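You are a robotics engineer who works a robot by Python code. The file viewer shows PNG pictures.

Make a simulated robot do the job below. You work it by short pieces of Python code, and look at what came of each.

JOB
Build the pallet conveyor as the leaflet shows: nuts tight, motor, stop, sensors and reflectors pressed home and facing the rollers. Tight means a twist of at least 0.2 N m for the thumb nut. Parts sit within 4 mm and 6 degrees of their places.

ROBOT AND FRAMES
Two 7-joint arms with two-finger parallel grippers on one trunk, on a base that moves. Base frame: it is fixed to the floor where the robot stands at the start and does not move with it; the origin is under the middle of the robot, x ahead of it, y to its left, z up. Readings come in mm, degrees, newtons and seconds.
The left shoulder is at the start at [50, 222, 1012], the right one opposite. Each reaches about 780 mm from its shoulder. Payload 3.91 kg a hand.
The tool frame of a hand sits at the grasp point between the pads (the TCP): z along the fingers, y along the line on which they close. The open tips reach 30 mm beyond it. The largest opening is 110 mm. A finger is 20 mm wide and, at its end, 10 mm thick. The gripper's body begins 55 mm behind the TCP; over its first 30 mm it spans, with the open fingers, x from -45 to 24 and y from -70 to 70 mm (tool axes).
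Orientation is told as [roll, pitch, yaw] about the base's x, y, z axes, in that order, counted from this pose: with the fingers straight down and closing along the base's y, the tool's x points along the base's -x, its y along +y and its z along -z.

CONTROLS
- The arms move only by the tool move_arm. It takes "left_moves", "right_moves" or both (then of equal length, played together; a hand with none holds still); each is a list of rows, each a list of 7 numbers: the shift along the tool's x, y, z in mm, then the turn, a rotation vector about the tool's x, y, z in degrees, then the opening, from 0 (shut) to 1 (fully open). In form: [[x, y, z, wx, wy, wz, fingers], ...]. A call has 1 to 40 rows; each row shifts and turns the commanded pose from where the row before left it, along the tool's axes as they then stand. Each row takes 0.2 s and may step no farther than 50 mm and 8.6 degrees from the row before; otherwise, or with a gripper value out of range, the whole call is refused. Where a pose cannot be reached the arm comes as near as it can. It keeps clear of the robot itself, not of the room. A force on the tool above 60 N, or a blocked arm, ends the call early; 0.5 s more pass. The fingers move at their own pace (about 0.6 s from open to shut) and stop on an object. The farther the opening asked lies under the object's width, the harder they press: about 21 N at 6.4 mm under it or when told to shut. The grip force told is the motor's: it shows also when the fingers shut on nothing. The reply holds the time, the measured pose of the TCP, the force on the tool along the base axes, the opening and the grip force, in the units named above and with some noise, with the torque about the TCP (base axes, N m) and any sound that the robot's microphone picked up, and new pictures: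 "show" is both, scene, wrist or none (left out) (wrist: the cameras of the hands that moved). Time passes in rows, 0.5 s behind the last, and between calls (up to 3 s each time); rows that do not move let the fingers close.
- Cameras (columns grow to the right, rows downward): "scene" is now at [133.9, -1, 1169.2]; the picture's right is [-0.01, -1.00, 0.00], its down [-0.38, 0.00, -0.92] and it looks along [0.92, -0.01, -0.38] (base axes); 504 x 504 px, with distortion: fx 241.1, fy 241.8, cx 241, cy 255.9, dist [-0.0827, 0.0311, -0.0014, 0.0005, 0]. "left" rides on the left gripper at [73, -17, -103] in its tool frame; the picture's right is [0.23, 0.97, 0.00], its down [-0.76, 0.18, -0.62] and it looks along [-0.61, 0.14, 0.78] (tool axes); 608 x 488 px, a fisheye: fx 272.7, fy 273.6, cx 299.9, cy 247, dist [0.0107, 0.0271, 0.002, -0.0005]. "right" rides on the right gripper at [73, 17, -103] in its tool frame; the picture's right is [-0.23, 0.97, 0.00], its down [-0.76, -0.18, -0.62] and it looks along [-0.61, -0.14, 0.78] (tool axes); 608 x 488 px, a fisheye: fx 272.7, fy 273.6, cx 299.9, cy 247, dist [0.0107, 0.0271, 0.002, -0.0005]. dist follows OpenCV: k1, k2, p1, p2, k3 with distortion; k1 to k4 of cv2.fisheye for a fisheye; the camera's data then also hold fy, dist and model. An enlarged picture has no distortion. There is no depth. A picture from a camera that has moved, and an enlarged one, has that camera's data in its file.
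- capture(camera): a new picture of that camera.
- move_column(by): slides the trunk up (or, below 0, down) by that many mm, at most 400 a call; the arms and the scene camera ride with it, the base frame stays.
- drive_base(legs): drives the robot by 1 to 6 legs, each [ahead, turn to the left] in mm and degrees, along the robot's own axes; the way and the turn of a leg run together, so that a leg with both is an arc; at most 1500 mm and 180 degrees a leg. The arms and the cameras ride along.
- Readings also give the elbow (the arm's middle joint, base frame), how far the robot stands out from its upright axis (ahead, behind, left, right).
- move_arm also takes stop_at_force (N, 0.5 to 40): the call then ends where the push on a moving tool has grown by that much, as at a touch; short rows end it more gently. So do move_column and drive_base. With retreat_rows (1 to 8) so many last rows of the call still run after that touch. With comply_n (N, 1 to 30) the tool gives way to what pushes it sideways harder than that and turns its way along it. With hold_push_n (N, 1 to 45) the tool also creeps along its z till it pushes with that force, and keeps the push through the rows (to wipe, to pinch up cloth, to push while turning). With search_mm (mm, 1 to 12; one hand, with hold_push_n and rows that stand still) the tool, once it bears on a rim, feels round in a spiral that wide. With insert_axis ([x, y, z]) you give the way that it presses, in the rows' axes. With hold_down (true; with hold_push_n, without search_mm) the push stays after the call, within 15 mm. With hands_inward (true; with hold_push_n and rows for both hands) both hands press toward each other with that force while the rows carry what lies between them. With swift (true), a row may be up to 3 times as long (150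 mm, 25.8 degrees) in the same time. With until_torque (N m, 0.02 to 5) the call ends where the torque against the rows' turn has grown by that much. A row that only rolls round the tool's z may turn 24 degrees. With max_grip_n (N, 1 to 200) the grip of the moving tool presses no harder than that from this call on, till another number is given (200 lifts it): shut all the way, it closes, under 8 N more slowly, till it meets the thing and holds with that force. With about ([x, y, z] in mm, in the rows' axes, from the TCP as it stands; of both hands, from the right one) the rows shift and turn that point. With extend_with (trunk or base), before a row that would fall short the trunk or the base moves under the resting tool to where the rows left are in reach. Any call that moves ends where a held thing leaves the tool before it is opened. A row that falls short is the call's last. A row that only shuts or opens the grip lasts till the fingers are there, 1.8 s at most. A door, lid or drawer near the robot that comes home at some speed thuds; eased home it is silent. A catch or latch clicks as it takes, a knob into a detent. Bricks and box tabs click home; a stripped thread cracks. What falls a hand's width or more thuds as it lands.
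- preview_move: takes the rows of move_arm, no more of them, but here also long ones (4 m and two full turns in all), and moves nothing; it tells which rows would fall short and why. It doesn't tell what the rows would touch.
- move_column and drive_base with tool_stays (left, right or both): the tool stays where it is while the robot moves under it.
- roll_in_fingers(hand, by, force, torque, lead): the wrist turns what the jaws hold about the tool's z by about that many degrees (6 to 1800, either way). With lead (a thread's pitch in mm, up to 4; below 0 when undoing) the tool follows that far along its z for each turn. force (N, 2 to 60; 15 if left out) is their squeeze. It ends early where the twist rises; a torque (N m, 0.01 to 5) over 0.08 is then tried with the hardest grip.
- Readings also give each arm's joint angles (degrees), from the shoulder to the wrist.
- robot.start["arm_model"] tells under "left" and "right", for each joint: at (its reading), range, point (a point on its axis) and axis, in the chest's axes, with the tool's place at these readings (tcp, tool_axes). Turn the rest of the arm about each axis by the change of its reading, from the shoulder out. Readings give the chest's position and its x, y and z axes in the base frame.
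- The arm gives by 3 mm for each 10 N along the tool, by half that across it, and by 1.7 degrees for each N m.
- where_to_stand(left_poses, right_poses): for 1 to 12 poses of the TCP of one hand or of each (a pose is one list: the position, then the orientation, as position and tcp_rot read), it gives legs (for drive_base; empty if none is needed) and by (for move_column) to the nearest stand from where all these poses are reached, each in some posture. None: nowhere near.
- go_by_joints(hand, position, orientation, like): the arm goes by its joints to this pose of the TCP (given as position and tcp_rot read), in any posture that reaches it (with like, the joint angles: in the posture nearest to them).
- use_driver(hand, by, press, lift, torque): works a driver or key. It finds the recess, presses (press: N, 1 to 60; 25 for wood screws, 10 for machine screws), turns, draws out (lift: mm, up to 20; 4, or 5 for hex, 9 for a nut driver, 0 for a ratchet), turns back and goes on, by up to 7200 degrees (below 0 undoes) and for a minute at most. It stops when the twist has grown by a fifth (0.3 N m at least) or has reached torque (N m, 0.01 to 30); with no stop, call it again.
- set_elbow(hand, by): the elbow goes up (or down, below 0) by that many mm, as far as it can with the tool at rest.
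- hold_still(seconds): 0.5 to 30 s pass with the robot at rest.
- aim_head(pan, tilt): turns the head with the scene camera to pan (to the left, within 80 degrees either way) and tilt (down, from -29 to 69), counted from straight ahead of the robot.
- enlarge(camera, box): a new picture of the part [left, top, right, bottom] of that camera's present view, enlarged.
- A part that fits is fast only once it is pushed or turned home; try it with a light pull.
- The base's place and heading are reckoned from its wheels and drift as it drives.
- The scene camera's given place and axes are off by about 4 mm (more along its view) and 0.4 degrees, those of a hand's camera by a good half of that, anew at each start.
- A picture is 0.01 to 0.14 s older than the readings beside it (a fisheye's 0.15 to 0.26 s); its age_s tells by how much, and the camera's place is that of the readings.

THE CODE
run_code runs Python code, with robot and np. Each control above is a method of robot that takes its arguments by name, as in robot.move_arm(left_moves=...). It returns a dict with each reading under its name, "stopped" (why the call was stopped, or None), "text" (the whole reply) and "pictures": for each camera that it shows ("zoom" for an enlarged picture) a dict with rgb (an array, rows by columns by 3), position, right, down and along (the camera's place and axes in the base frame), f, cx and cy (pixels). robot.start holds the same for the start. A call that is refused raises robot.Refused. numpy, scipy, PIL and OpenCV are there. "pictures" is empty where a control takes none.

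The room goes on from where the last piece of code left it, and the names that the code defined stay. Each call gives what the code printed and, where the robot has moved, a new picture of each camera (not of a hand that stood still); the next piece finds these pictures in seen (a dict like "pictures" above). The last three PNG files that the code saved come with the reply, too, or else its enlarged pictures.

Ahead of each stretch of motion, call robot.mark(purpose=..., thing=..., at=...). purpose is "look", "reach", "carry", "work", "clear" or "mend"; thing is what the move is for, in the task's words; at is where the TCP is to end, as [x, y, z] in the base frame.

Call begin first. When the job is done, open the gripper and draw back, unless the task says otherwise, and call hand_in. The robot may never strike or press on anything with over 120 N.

Request:
begin()

```text
The code runs in /workdir/runs/start0.
time: 0.0
left_position: [453.7, 111.6, 1134.1]
left_tcp_rot: [0.0, 0.0, 0.0]
left_ft_force: [0.4, -0.8, -0.6]
left_torque: [0.02, -0.02, -0.01]
left_finger_gap: 110.0
left_finger_force: 0.1
left_joint angles: [128.8, 18.2, -92.1, 62.2, -60.3, 115.2, -129.9]
left_elbow: [275.0, 293.9, 1192.3]
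right_position: [365.7, -288.1, 1199.0]
right_tcp_rot: [0.1, -0.1, 0.2]
right_ft_force: [-0.8, -1.0, -0.1]
right_torque: [0.02, 0.02, 0.02]
right_finger_gap: 109.9
right_finger_force: 0.2
right_joint angles: [-14.8, 145.4, 43.5, 72.3, -39.2, 115.2, -156.0]
right_elbow: [129.7, -382.4, 1256.2]
trunk travel left (down, up): [-254.0, 228.0]
robot x, y, heading: [-0.4, -0.3, 0.1]
stands out: [502.0, 293.0, 360.0, 452.0]
chest position: [0.4, 1.1, 1013.1]
chest axes: [[1.0, 0.0, 0.0], [0.0, 1.0, 0.0], [0.0, 0.0, 1.0]]
head pan, tilt: [-0.6, 22.4]
at 0 s; pictures: scene, right, left
```

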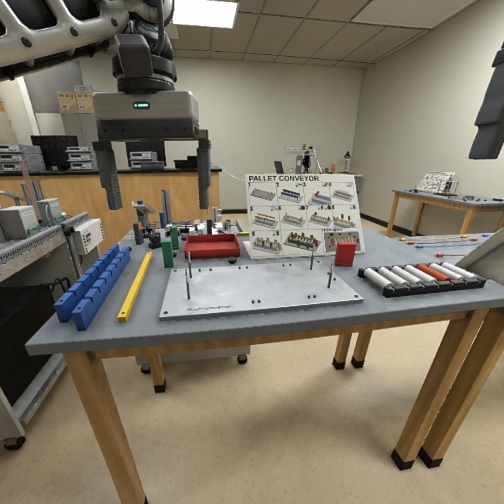

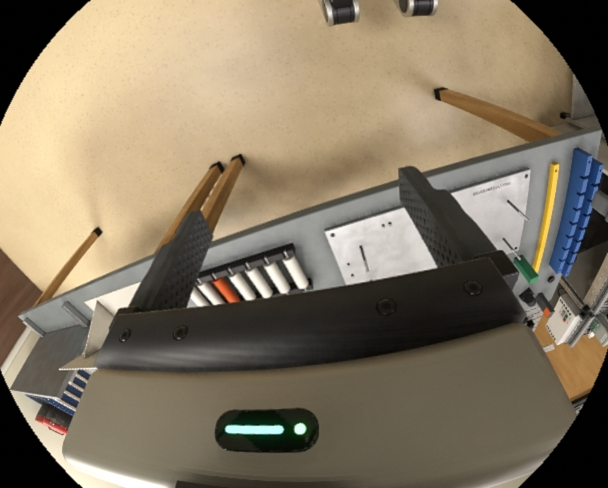

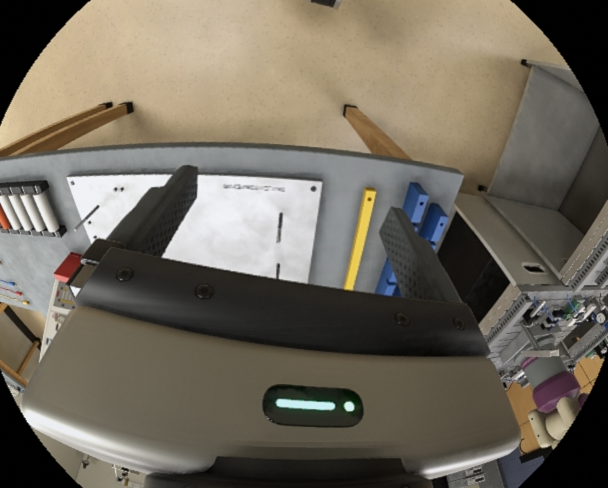

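```python
import numpy as np, cv2
from PIL import Image
print(robot.start.keys())
print({k:(v if k!='rgb' else v.shape) for k,v in robot.start['pictures']['scene'].items()})
r=robot.enlarge(camera='scene',box=[240,165,370,265])
z=r['pictures']['zoom']; print({k:(v if k!='rgb' else v.shape) for k,v in z.items()})
Image.fromarray(z['rgb']).save('a.png')
print(robot.start['arm_model'])
```

```text
dict_keys(['stopped', 'text', 'time', 'left_position', 'left_tcp_rot', 'left_ft_force', 'left_torque', 'left_finger_gap', 'left_finger_force', 'left_joint angles', 'left_elbow', 'right_position', 'right_tcp_rot', 'right_ft_force', 'right_torque', 'right_finger_gap', 'right_finger_force', 'right_joint angles', 'right_elbow', 'trunk travel left (down, up)', 'robot x, y, heading', 'stands out', 'chest position', 'chest axes', 'head pan, tilt', 'pictures', 'arm_model'])
{'position': array([ 1.3390e+02, -1.0000e+00,  1.1692e+03]), 'right': array([-0.0101, -0.9999,  0.    ]), 'down': array([-0.3806,  0.0039, -0.9247]), 'along': array([ 0.9247, -0.0094, -0.3807]), 'f': 241.1, 'cx': 241.0, 'cy': 255.9, 'fy': 241.8, 'dist': array([-0.0827,  0.0311, -0.0014,  0.0005,  0.    ]), 'model': 'radial', 'age_s': 0.051, 'rgb': (504, 504, 3)}
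{'position': array([ 1.3390e+02, -1.0000e+00,  1.1692e+03]), 'right': array([-0.0101, -0.9999,  0.    ]), 'down': array([-0.3806,  0.0039, -0.9247]), 'along': array([ 0.9247, -0.0094, -0.3807]), 'f': 907.4, 'cx': 3.9, 'cy': 409.8, 'age_s': 0.051, 'rgb': (504, 504, 3)}
{'left': {'at': [128.77, 18.22, -92.08, 62.19, -60.32, 115.16, -129.93], 'range': [[-66.0, 170.0], [-23.0, 147.0], [-147.0, 147.0], [2.0, 144.0], [-164.0, 164.0], [-115.0, 115.0], [-172.0, 172.0]], 'point': [[50.0, 157.8, 0.0], [50.0, 222.2, 0.0], [116.1, 250.2, 53.1], [275.7, 296.3, 180.4], [339.9, 246.8, 228.5], [453.7, 110.9, 311.9], [453.7, 110.9, 256.9]], 'axis': [[0.0, -1.0, 0.0], [-0.6262, 0.0, 0.7797], [-0.7406, -0.3127, -0.5948], [0.6169, 0.0345, -0.7863], [-0.5811, 0.6937, -0.4255], [0.7666, 0.6421, -0.0001], [-0.0002, 0.0003, 1.0]], 'slides': [False, False, False, False, False, False, False], 'tcp': [453.7, 110.8, 121.9], 'tool_axes': [[-1.0, -0.0004, -0.0002], [-0.0004, 1.0, -0.0003], [0.0002, -0.0003, -1.0]]}, 'right': {'at': [-14.81, 145.4, 43.54, 72.32, -39.2, 115.16, -156.03], 'range': [[-66.0, 170.0], [-23.0, 147.0], [-147.0, 147.0], [2.0, 144.0], [-164.0, 164.0], [-115.0, 115.0], [-172.0, 172.0]], 'point': [[50.0, -157.8, 0.0], [50.0, -222.2, 0.0], [68.8, -272.9, 71.1], [128.6, -379.9, 240.7], [204.0, -360.2, 293.9], [365.9, -288.2, 377.2], [365.9, -288.1, 322.2]], 'axis': [[0.0, -1.0, 0.0], [-0.9668, 0.0, 0.2556], [0.2104, -0.5678, 0.7958], [-0.5608, 0.5967, 0.574], [0.8268, 0.3679, 0.4255], [-0.4076, 0.9132, 0.0026], [-0.0008, 0.0025, -1.0]], 'slides': [False, False, False, False, False, False, False], 'tcp': [365.8, -287.7, 187.2], 'tool_axes': [[-1.0, -0.0015, 0.0008], [-0.0015, 1.0, 0.0025], [-0.0008, 0.0025, -1.0]]}}
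at 0 s; pictures: a.png
```

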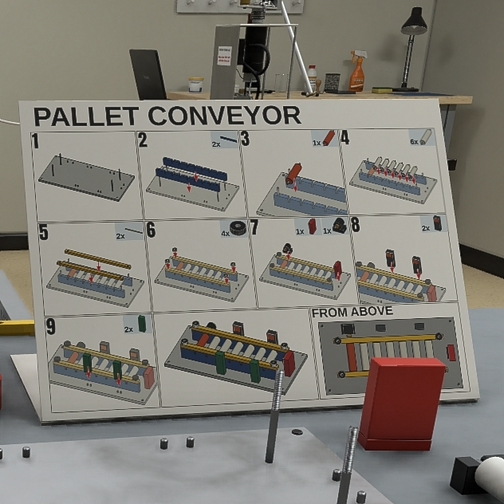

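```python
def zoom(cam,box,name=None,up=1):
    r=robot.enlarge(camera=cam,box=box)
    z=r['pictures']['zoom']
    if name:
        im=Image.fromarray(z['rgb'])
        if up!=1: im=im.resize((int(im.width*up),int(im.height*up)),Image.LANCZOS)
        im.save(name)
    return z
zoom('scene',[245,178,305,238],'a.png',2)
zoom('scene',[300,178,360,238],'b.png',2)
zoom('scene',[275,205,335,265],'c.png',2)
```

```text
at 0 s; pictures: a.png, b.png, c.png
```

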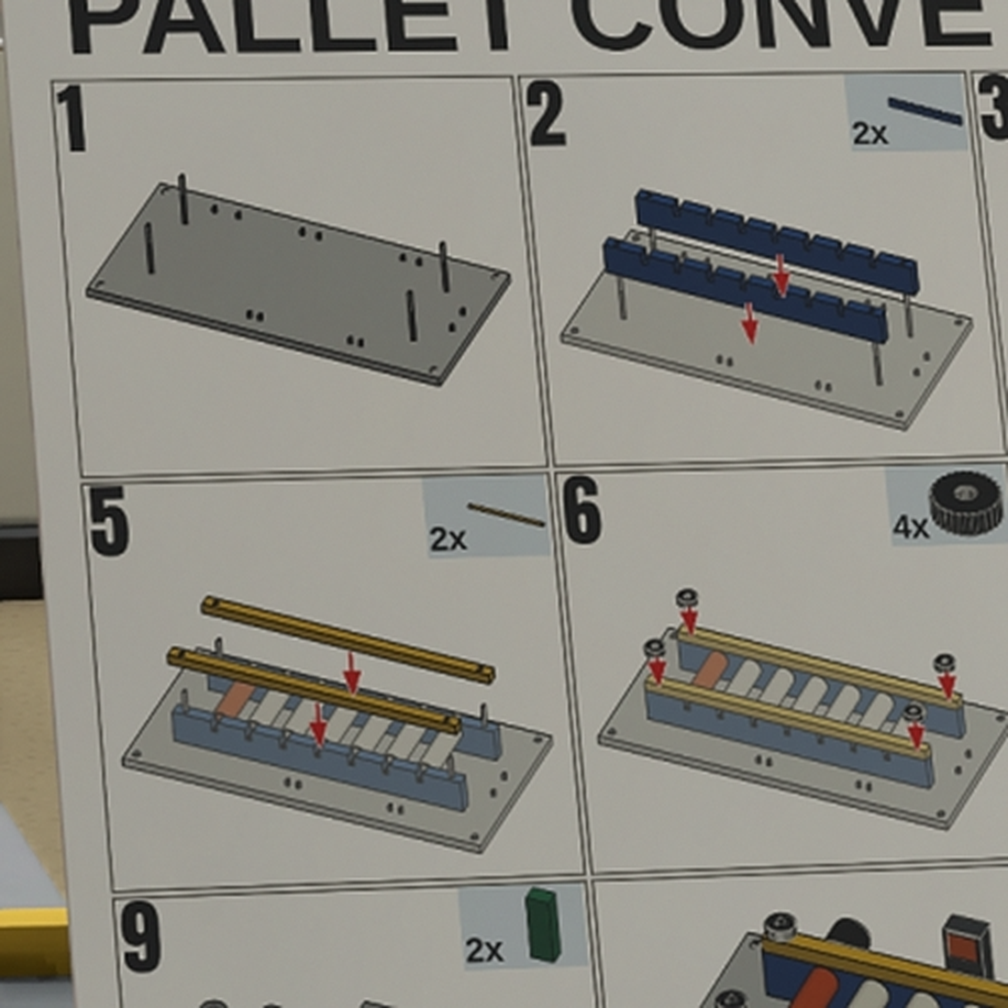

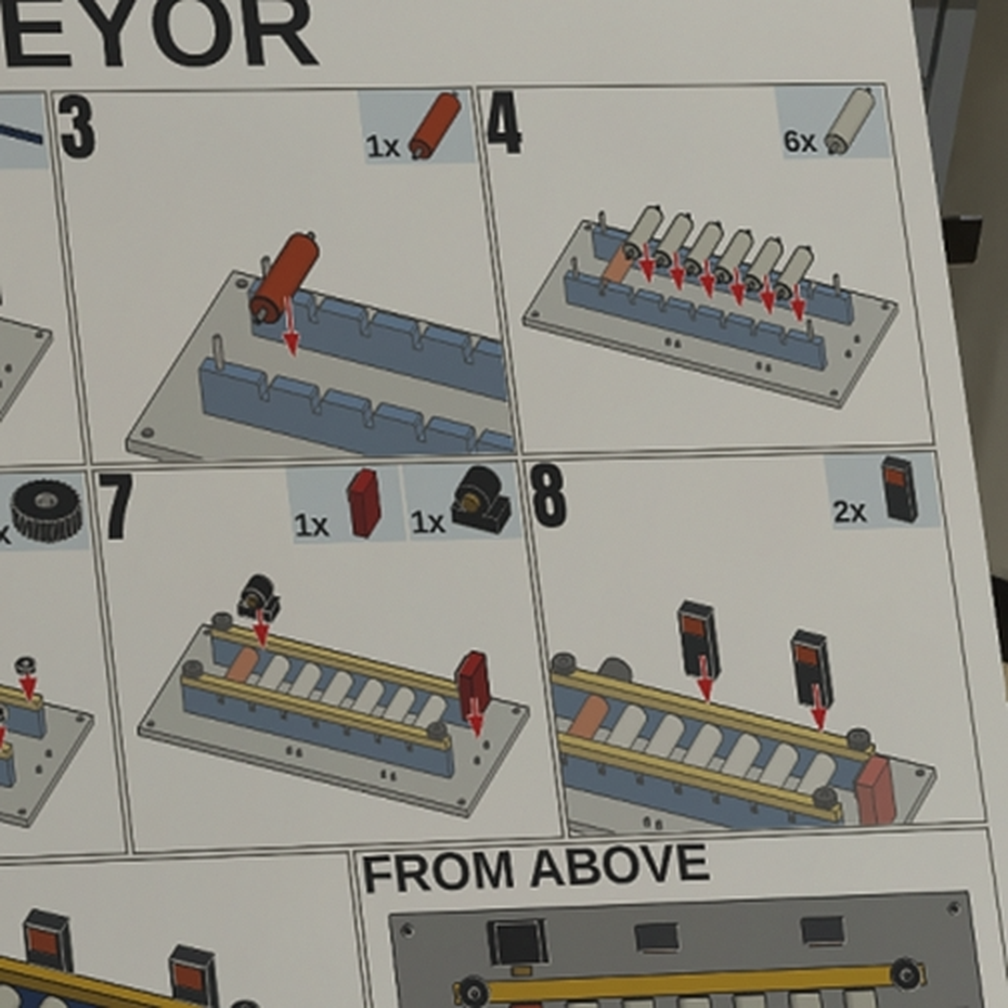

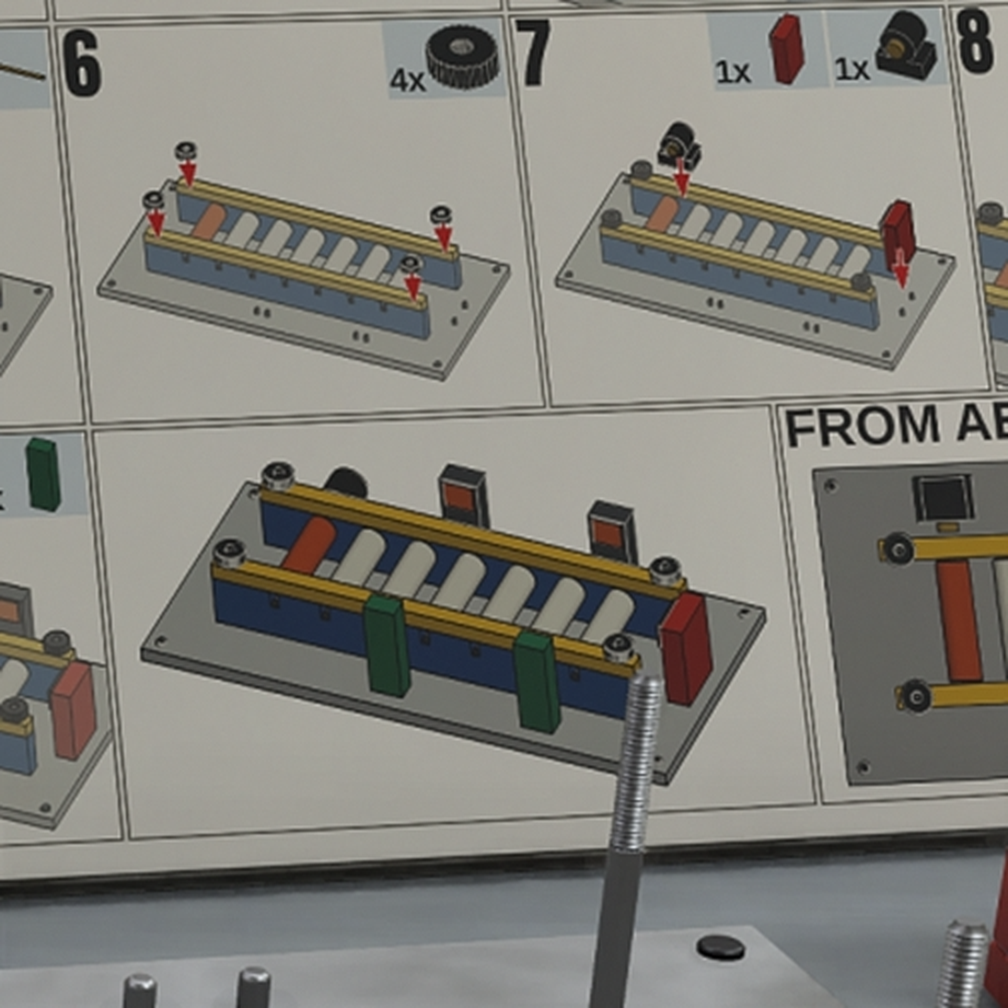

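```python
zoom('scene',[315,220,365,270],'a.png',2)
zoom('scene',[120,195,250,325],'b.png',2)
zoom('scene',[340,210,504,374],'c.png',2)
```

```text
at 0 s; pictures: a.png, b.png, c.png
```

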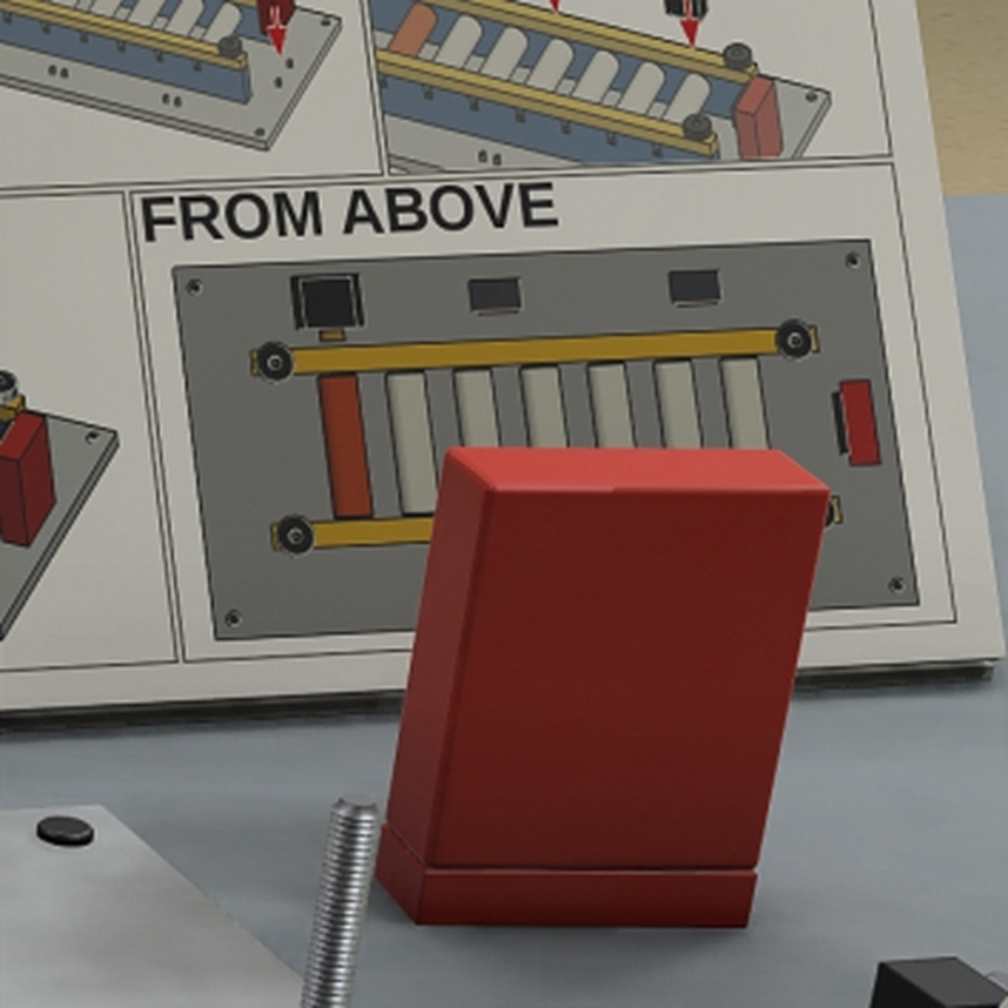

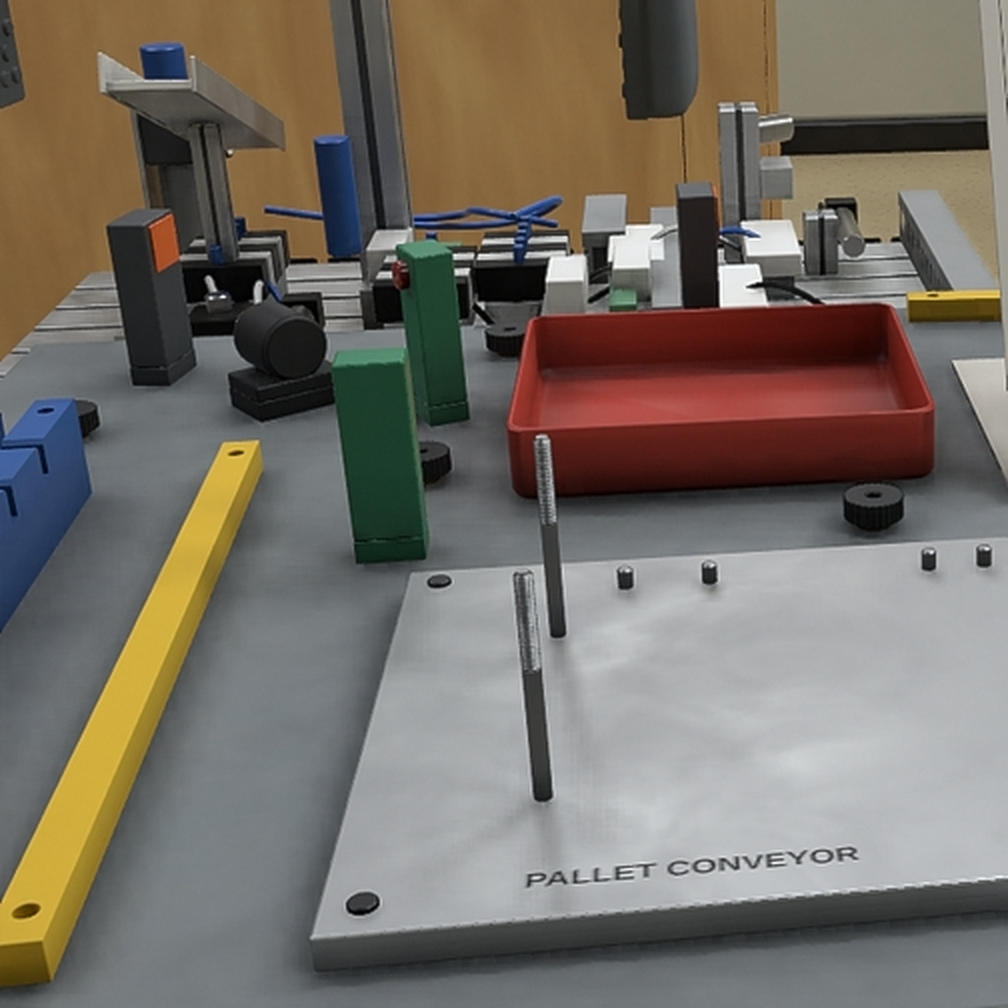

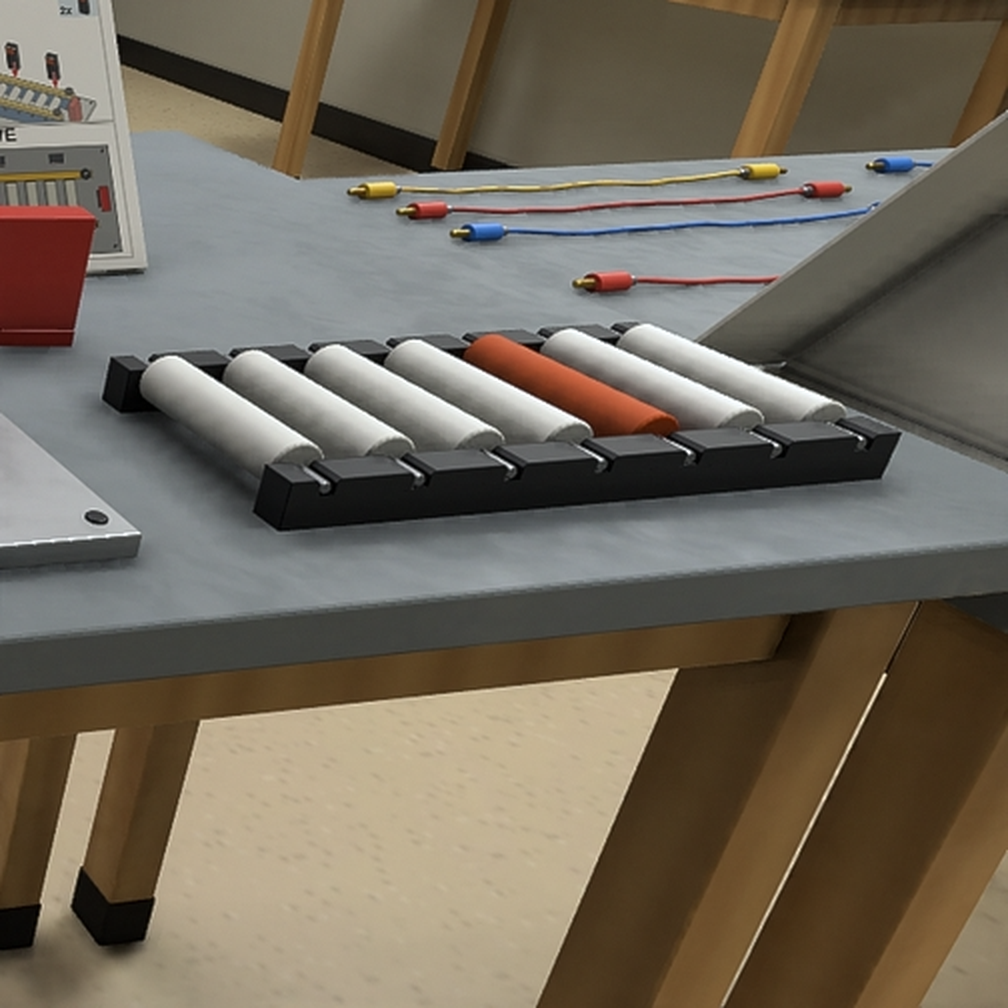

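```python
zoom('scene',[30,215,180,365],'a.png',2)
zoom('scene',[150,180,380,410],'b.png',2)
zoom('scene',[245,220,295,270],'c.png',2)
```

```text
at 0 s; pictures: a.png, b.png, c.png
```

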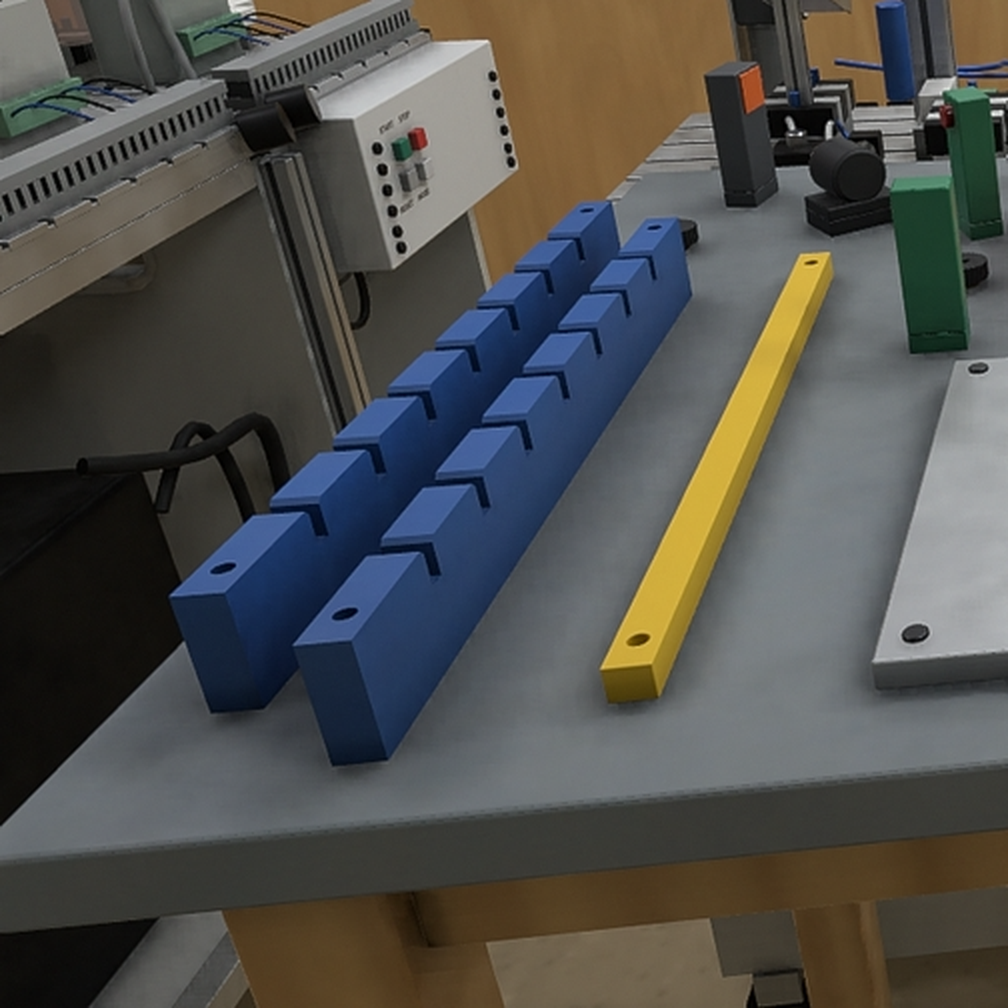

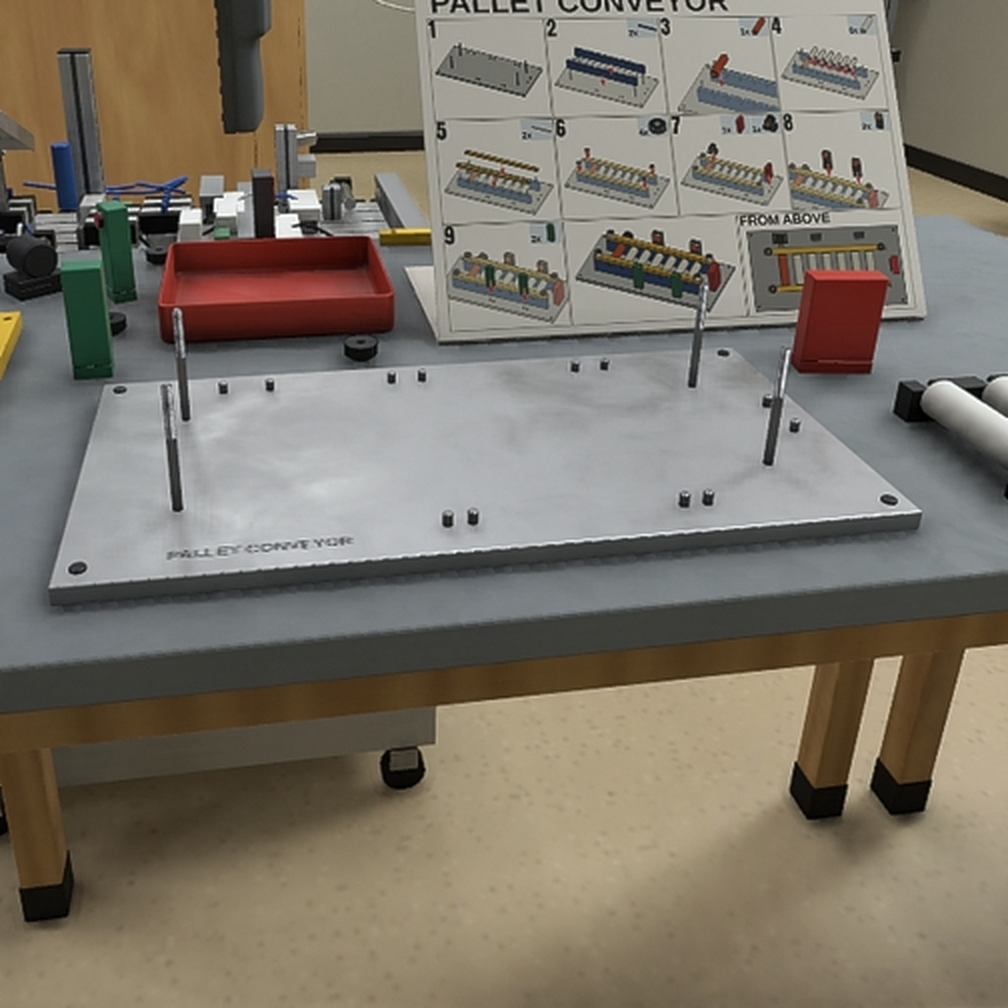

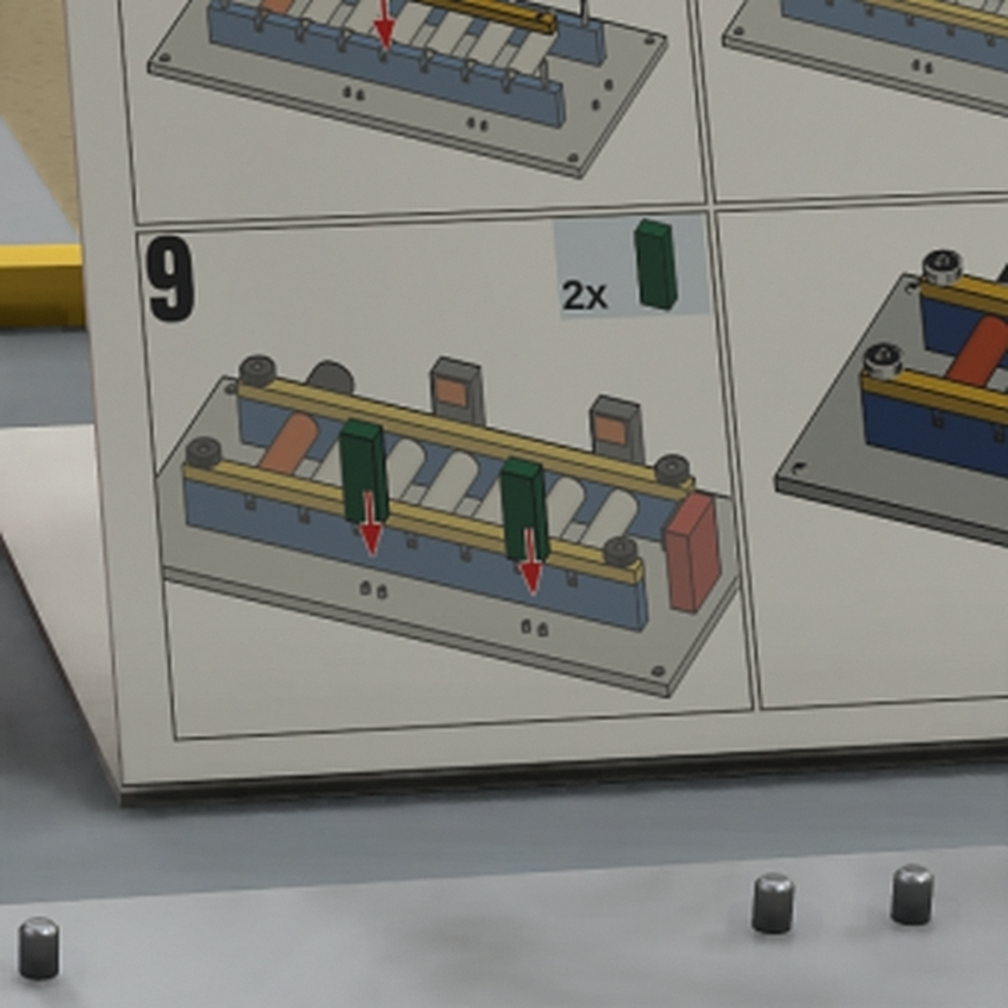

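```python
from scipy.spatial.transform import Rotation as Rot
from scipy.optimize import least_squares
from PIL import ImageDraw
np.set_printoptions(precision=2,suppress=True,linewidth=160)
def camR(p): 
    M=np.array([p['right'],p['down'],p['along']],float).T
    U,S,Vt=np.linalg.svd(M); return U@Vt
def Kmat(p): return np.array([[p['f'],0,p['cx']],[0,p.get('fy',p['f']),p['cy']],[0,0,1.]])
def ray(p,u,v):
    K=Kmat(p); pt=np.array([[[u,v]]],float)
    if 'dist' in p and p.get('dist') is not None:
        if p['model']=='radial':
            x=cv2.undistortPointsIter(pt,K,np.array(p['dist'],float),None,None,(3,100,1e-9))[0,0]
        else:
            x=cv2.fisheye.undistortPoints(pt,K,np.array(p['dist'],float))[0,0]
    else: x=np.array([(u-K[0,2])/K[0,0],(v-K[1,2])/K[1,1]])
    d=camR(p)@np.array([x[0],x[1],1.]); return np.array(p['position'],float),d/np.linalg.norm(d)
def proj(p,P):
    P=np.atleast_2d(np.array(P,float)); q=(P-p['position'])@camR(p); K=Kmat(p)
    if 'dist' in p and p.get('dist') is not None:
        if p['model']=='radial':
            return cv2.projectPoints(q.reshape(-1,1,3),np.zeros(3),np.zeros(3),K,np.array(p['dist'],float))[0].reshape(-1,2)
        r=np.hypot(q[:,0],q[:,1]); th=np.arctan2(r,q[:,2]); k=p['dist']
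        td=th*(1+k[0]*th**2+k[1]*th**4+k[2]*th**6+k[3]*th**8)
        return np.c_[K[0,0]*td*q[:,0]/r+K[0,2],K[1,1]*td*q[:,1]/r+K[1,2]]
    return np.c_[K[0,0]*q[:,0]/q[:,2]+K[0,2],K[1,1]*q[:,1]/q[:,2]+K[1,2]]
def onz(p,u,v,z):
    o,d=ray(p,u,v); return o+d*(z-o[2])/d[2]
def tri(rays):
    A=np.zeros((3,3));b=np.zeros(3)
    for o,d in rays:
        M=np.eye(3)-np.outer(d,d);A+=M;b+=M@o
    P=np.linalg.solve(A,b)
    return P,[round(float(np.linalg.norm(np.cross(P-o,d))),2) for o,d in rays]
S0=robot.start['pictures']
print({k:(v if k!='rgb' else v.shape) for k,v in S0['left'].items()})
zl=zoom('left',[200,150,360,310],'a.png',2); print({k:(v if k!='rgb' else v.shape) for k,v in zl.items()})
zl2=zoom('left',[20,150,160,290],'b.png',2)
zr=zoom('right',[300,190,420,310],'c.png',2)
```

```text
{'position': array([ 380.9,   93. , 1236.2]), 'right': array([-0.23,  0.97,  0.  ]), 'down': array([0.76, 0.18, 0.62]), 'along': array([ 0.61,  0.14, -0.78]), 'f': 272.7, 'cx': 299.9, 'cy': 247.0, 'fy': 273.6, 'dist': array([ 0.01,  0.03,  0.  , -0.  ]), 'model': 'fisheye', 'age_s': 0.182, 'rgb': (488, 608, 3)}
{'position': array([ 380.9,   93. , 1236.2]), 'right': array([-0.23,  0.97,  0.  ]), 'down': array([0.76, 0.18, 0.62]), 'along': array([ 0.61,  0.14, -0.78]), 'f': 960.6, 'cx': 383.5, 'cy': 371.9, 'age_s': 0.182, 'rgb': (608, 608, 3)}
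at 0 s; pictures: a.png, b.png, c.png
```

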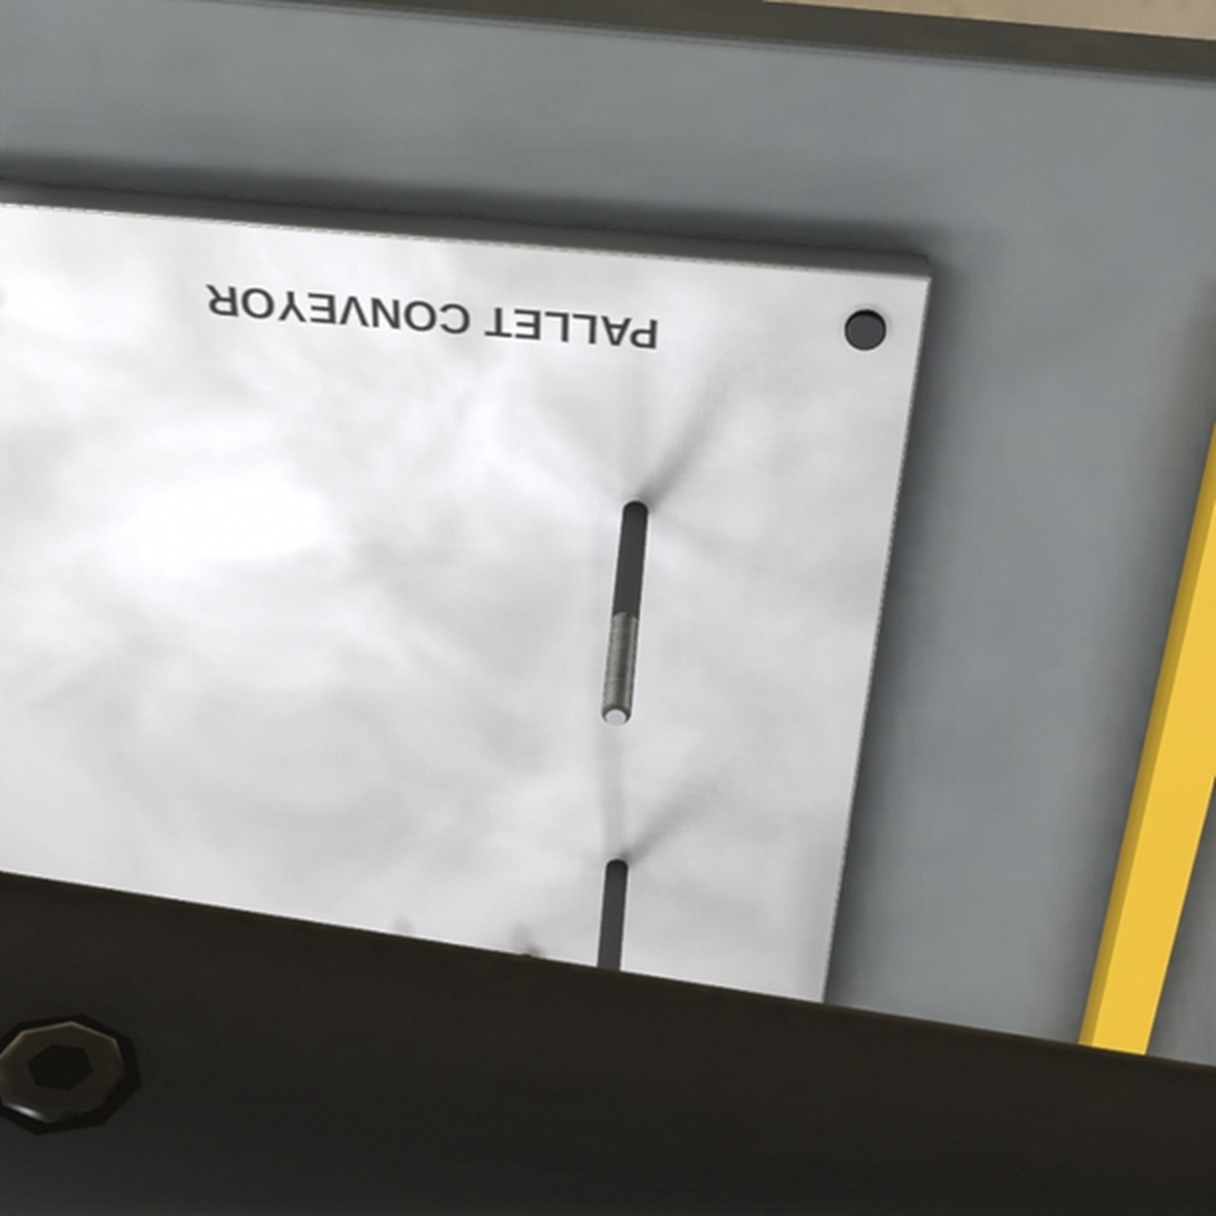

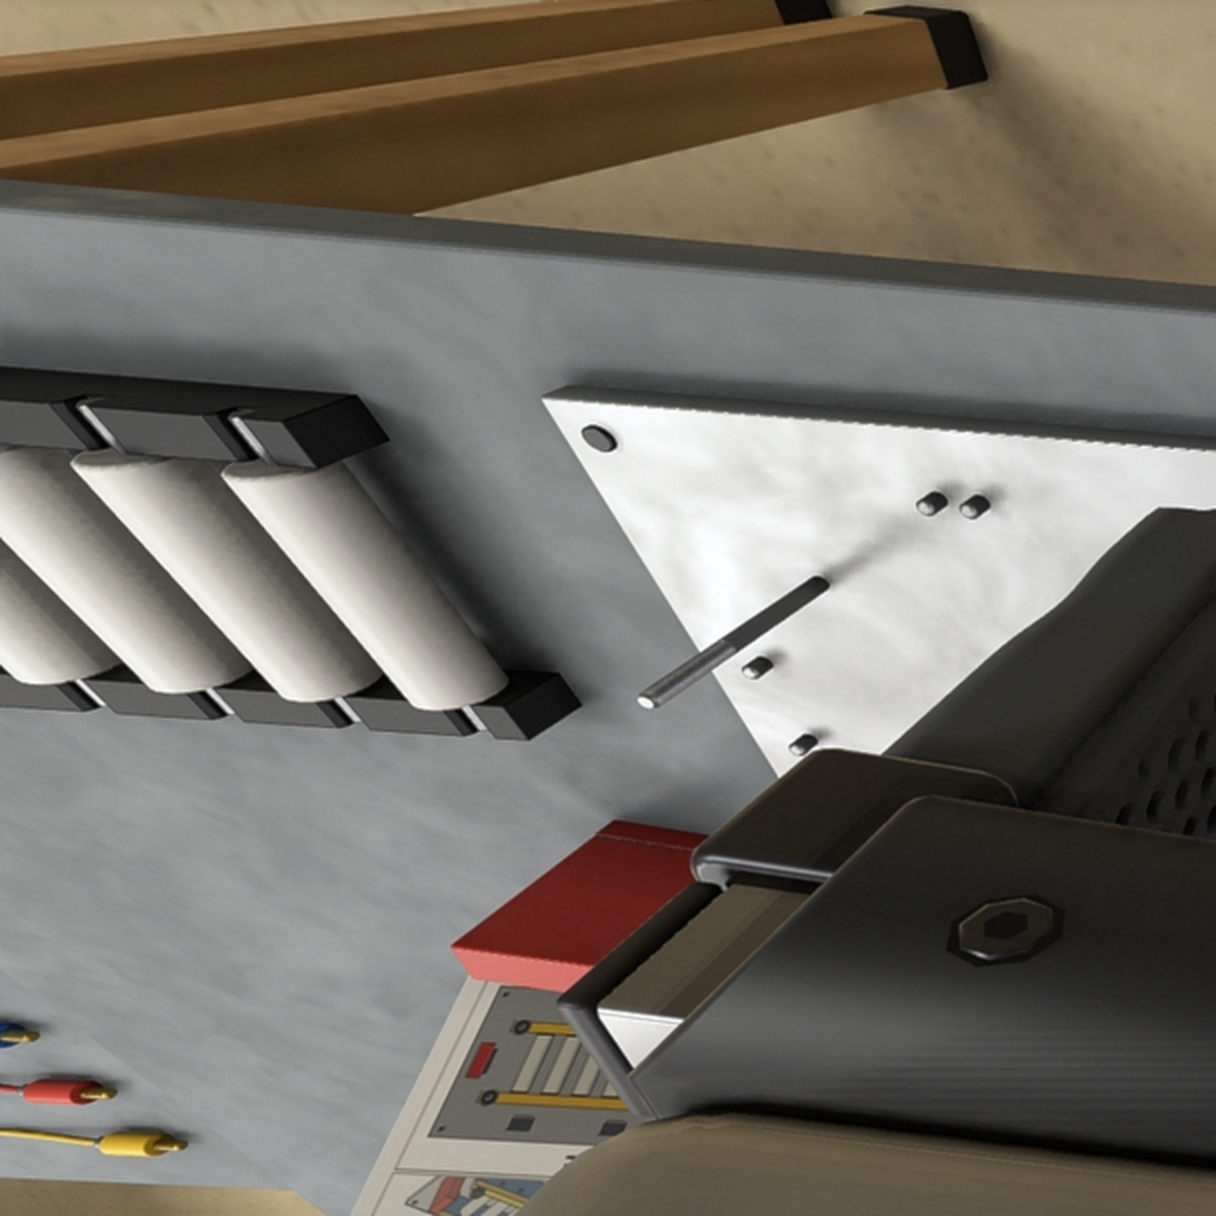

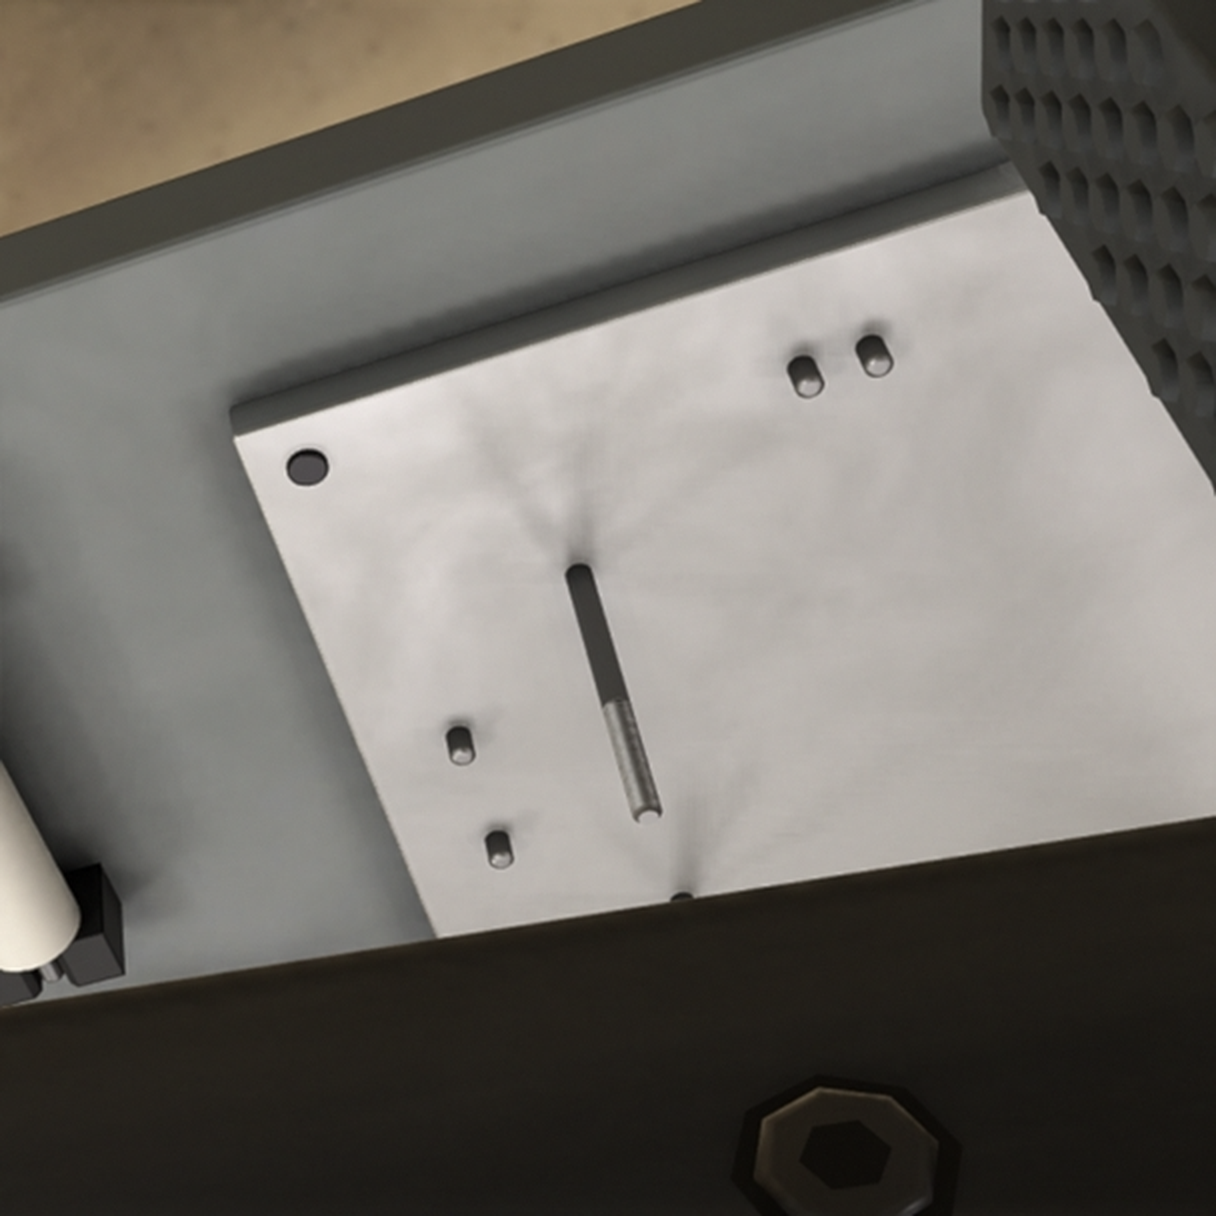

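```python
def scaled(z,up):
    q=dict(z); q['f']=z['f']*up
    if 'fy' in z: q['fy']=z['fy']*up
    q['cx']=(z['cx']+.5)*up-.5; q['cy']=(z['cy']+.5)*up-.5
    im=Image.fromarray(z['rgb']); q['rgb']=np.array(im.resize((int(im.width*up),int(im.height*up)),Image.LANCZOS)); return q
def zoom(cam,box,name=None,up=2):
    z=robot.enlarge(camera=cam,box=[float(b) for b in box])['pictures']['zoom']
    q=scaled(z,up) if up!=1 else z
    if name: Image.fromarray(q['rgb']).save(name)
    return q
zl=scaled(zl,2);zl2=scaled(zl2,2);zr=scaled(zr,2)
zs=zoom('scene',[150,180,380,410]); zs2=zoom('scene',[120,195,250,325]); zs3=zoom('scene',[340,210,504,374]); zs4=zoom('scene',[30,215,180,365])
print('FL screw',tri([ray(zl,865,330),ray(zs2,362,902)]))
print('FL stud top',tri([ray(zl,616,716),ray(zs2,523,574)]))
print('FL stud base',tri([ray(zl,635,511),ray(zs2,542,797)]))
print('BL stud base',tri([ray(zl,617,867),ray(zs2,558,634)]))
print('FR screw',tri([ray(zl2,597,438),ray(zs,888,499),ray(zr,307,468)]))
print('FR stud top',tri([ray(zl2,646,702),ray(zs,785,348),ray(zr,648,815)]))
print('FR stud base',tri([ray(zl2,821,583),ray(zs,768,462),ray(zr,579,573)]))
print('corner FL top',tri([ray(zl,929,277),ray(zs2,310,940)]))
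print('corner FR top',tri([ray(zl2,542,400),ray(zs,921,514),ray(zr,234,437)]))
```

```text
FL screw (array([553.97, 154.32, 868.44]), [0.44, 0.44])
FL stud top (array([609.98, 115.56, 941.21]), [1.03, 1.03])
FL stud base (array([609.44, 115.7 , 866.5 ]), [0.55, 0.55])
BL stud base (array([716.6 , 130.8 , 866.38]), [0.85, 0.85])
FR screw (array([ 614.81, -276.85,  868.  ]), [1.18, 1.95, 1.05])
FR stud top (array([ 657.08, -223.78,  942.12]), [1.0, 2.33, 1.48])
FR stud base (array([ 656.34, -223.66,  867.92]), [1.64, 2.7, 1.31])
corner FL top (array([540.57, 164.66, 865.93]), [0.31, 0.31])
corner FR top (array([ 605.92, -291.15,  864.64]), [1.67, 2.47, 1.54])
at 0 s; pictures: 016_zoom.png, 017_zoom.png, 018_zoom.png
```

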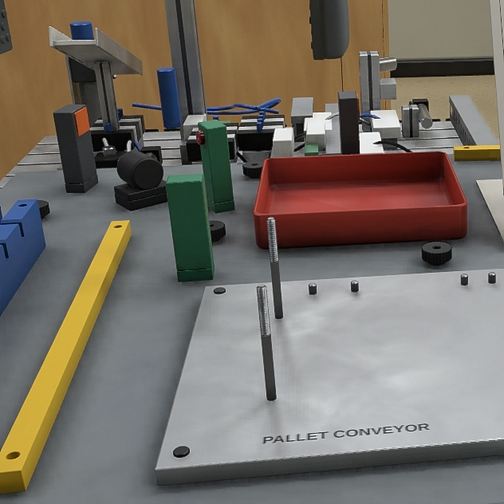

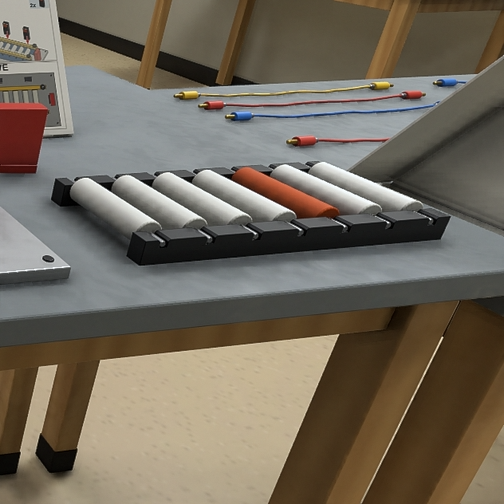

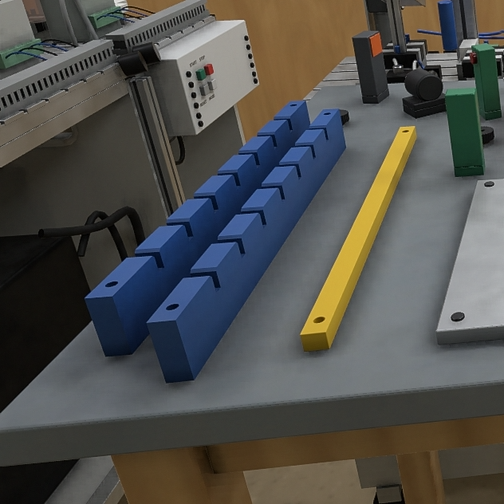

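```python
ZT=856
def P(name,p,u,v,z): 
    q=onz(p,u,v,z); print(name,q); return q
P('corner FL bottom',zs2,313,968,ZT)
for n,u,v in [('BL screw',120,390),('BR screw',724,353),('FLscrew',77,568),('FR',888,499)]: P(n,zs,u,v,868)
for n,u,v in [('BRstud',693,385),('FRstud',768,462),('FLstud',177,509),('BLstud',185,418)]: P(n,zs,u,v,866)
for n,u,v in [('m1',223,391),('m2',270,389),('s1',391,381),('s1',422,379),('s2',575,370),('s2',604,368),('st',767,405),('st',795,429),('r1',448,524),('r1',473,521),('r2',684,504),('r2',709,501)]: P(n,zs,u,v,866)
print('--')
P('stop FL',zs,803,373,ZT);P('stop FR',zs,872,373,ZT)
P('nut A',zs2,873,518,ZT);P('nut B',zs2,430,473,ZT);P('nut C',zs2,505,348,ZT);P('nut D',zs2,78,428,ZT)
P('green1',zs2,356,562,ZT);P('green1',zs2,427,559,ZT);P('green2',zs2,432,424,ZT);P('green2',zs2,469,420,ZT)
P('sensor1',zs2,131,384,ZT);P('sensor1',zs2,167,386,ZT);P('sensor1',zs2,195,372,ZT)
P('motor',zs2,232,405,ZT);P('motor',zs2,262,420,ZT);P('motor',zs2,335,405,ZT)
P('sensor2 top',zs2,697,186,ZT+90)
P('tray',zs2,518,496,ZT);P('tray',zs2,930,475,ZT);P('tray far top',zs2,530,320,ZT+35);P('tray far top',zs2,890,305,ZT+35)
P('yellow2',zs2,912,322,ZT);P('yellow2',zs2,1000,321,ZT)
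P('leaflet',zs,438,343,ZT);P('leaflet',zs,927,318,ZT);P('leaflet back',zs,405,268,ZT)
print('--')
P('yellow near',zs4,608,702,ZT);P('yellow near',zs4,660,698,ZT);P('yellow far',zs4,832,270,ZT)
P('blue1 near',zs4,331,766,ZT);P('blue1 near',zs4,389,762,ZT);P('blue1 far',zs4,692,294,ZT)
P('blue2 near',zs4,210,713,ZT);P('blue2 near',zs4,266,709,ZT)
P('rack',zs3,280,530,ZT);P('rack',zs3,882,478,ZT);P('rack',zs3,120,412,ZT);P('rack',zs3,256,512,ZT)
P('table edge',zs4,0,860,ZT);P('table edge',zs4,1000,762,ZT);P('table edge',zs3,1000,542,ZT);P('table far left',zs4,640,172,ZT)
for u,v in [(24,348),(240,321),(500,299)]: P('edge',S0['scene'],u,v,ZT)
```

```text
corner FL bottom [541.65 165.15 856.  ]
BL screw [757.46 182.29 868.  ]
BR screw [ 815.81 -249.77  868.  ]
FLscrew [554.45 154.19 868.  ]
FR [ 614.01 -278.64  868.  ]
BRstud [ 765.53 -212.8   866.  ]
FRstud [ 658.93 -227.71  866.  ]
FLstud [610.97 115.53 866.  ]
BLstud [719.43 131.12 866.  ]
m1 [759.31 112.43 866.  ]
m2 [762.14  80.51 866.  ]
s1 [774.15  -2.93 866.  ]
s1 [777.22 -24.77 866.  ]
s2 [ 791.23 -135.09  866.  ]
s2 [ 794.46 -156.6   866.  ]
st [ 734.26 -253.47  866.  ]
st [ 700.34 -259.46  866.  ]
r1 [594.71 -32.78 866.  ]
r1 [597.46 -46.43 866.  ]
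r2 [ 613.2  -164.88  866.  ]
r2 [ 616.15 -179.67  866.  ]
--
stop FL [ 805.93 -306.56  856.  ]
stop FR [ 805.42 -357.39  856.  ]
nut A [842.39  20.18 856.  ]
nut B [894.56 220.99 856.  ]
nut C [1071.6   224.47  856.  ]
nut D [952.93 403.76 856.  ]
green1 [800.68 227.44 856.  ]
green1 [803.24 199.54 856.  ]
green2 [956.59 235.41 856.  ]
green2 [961.85 218.82 856.  ]
sensor1 [1015.6   403.46  856.  ]
sensor1 [1012.37  383.9   856.  ]
sensor1 [1033.9   377.58  856.  ]
motor [984.04 341.03 856.  ]
motor [962.87 319.17 856.  ]
motor [983.52 290.   856.  ]
sensor2 top [1066.16  115.64  946.  ]
tray [867.75 175.96 856.  ]
tray [889.91  -4.3  856.  ]
tray far top [1011.    196.02  891.  ]
tray far top [1034.6    15.49  891.  ]
yellow2 [1115.44    4.67  856.  ]
yellow2 [1116.78  -45.02  856.  ]
leaflet [864.78 -40.33 856.  ]
leaflet [ 913.72 -452.02  856.  ]
leaflet back [1046.88  -17.41  856.  ]
--
yellow near [534.66 249.37 856.  ]
yellow near [536.52 233.36 856.  ]
yellow far [908.51 301.38 856.  ]
blue1 near [504.87 319.78 856.  ]
blue1 near [506.5  303.12 856.  ]
blue1 far [875.07 364.77 856.  ]
blue2 near [530.42 374.78 856.  ]
blue2 near [532.24 358.13 856.  ]
rack [ 621.83 -362.3   856.  ]
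rack [ 661.48 -656.69  856.  ]
rack [ 728.02 -345.79  856.  ]
rack [ 635.98 -360.27  856.  ]
table edge [466.66 388.18 856.  ]
table edge [504.59 115.33 856.  ]
table edge [ 609.79 -654.15  856.  ]
table far left [1082.75  486.02  856.  ]
edge [457.67 391.17 856.  ]
edge [541.41  -3.04 856.  ]
edge [ 606.78 -644.45  856.  ]
at 0 s; pictures: none, as the robot has not moved
```

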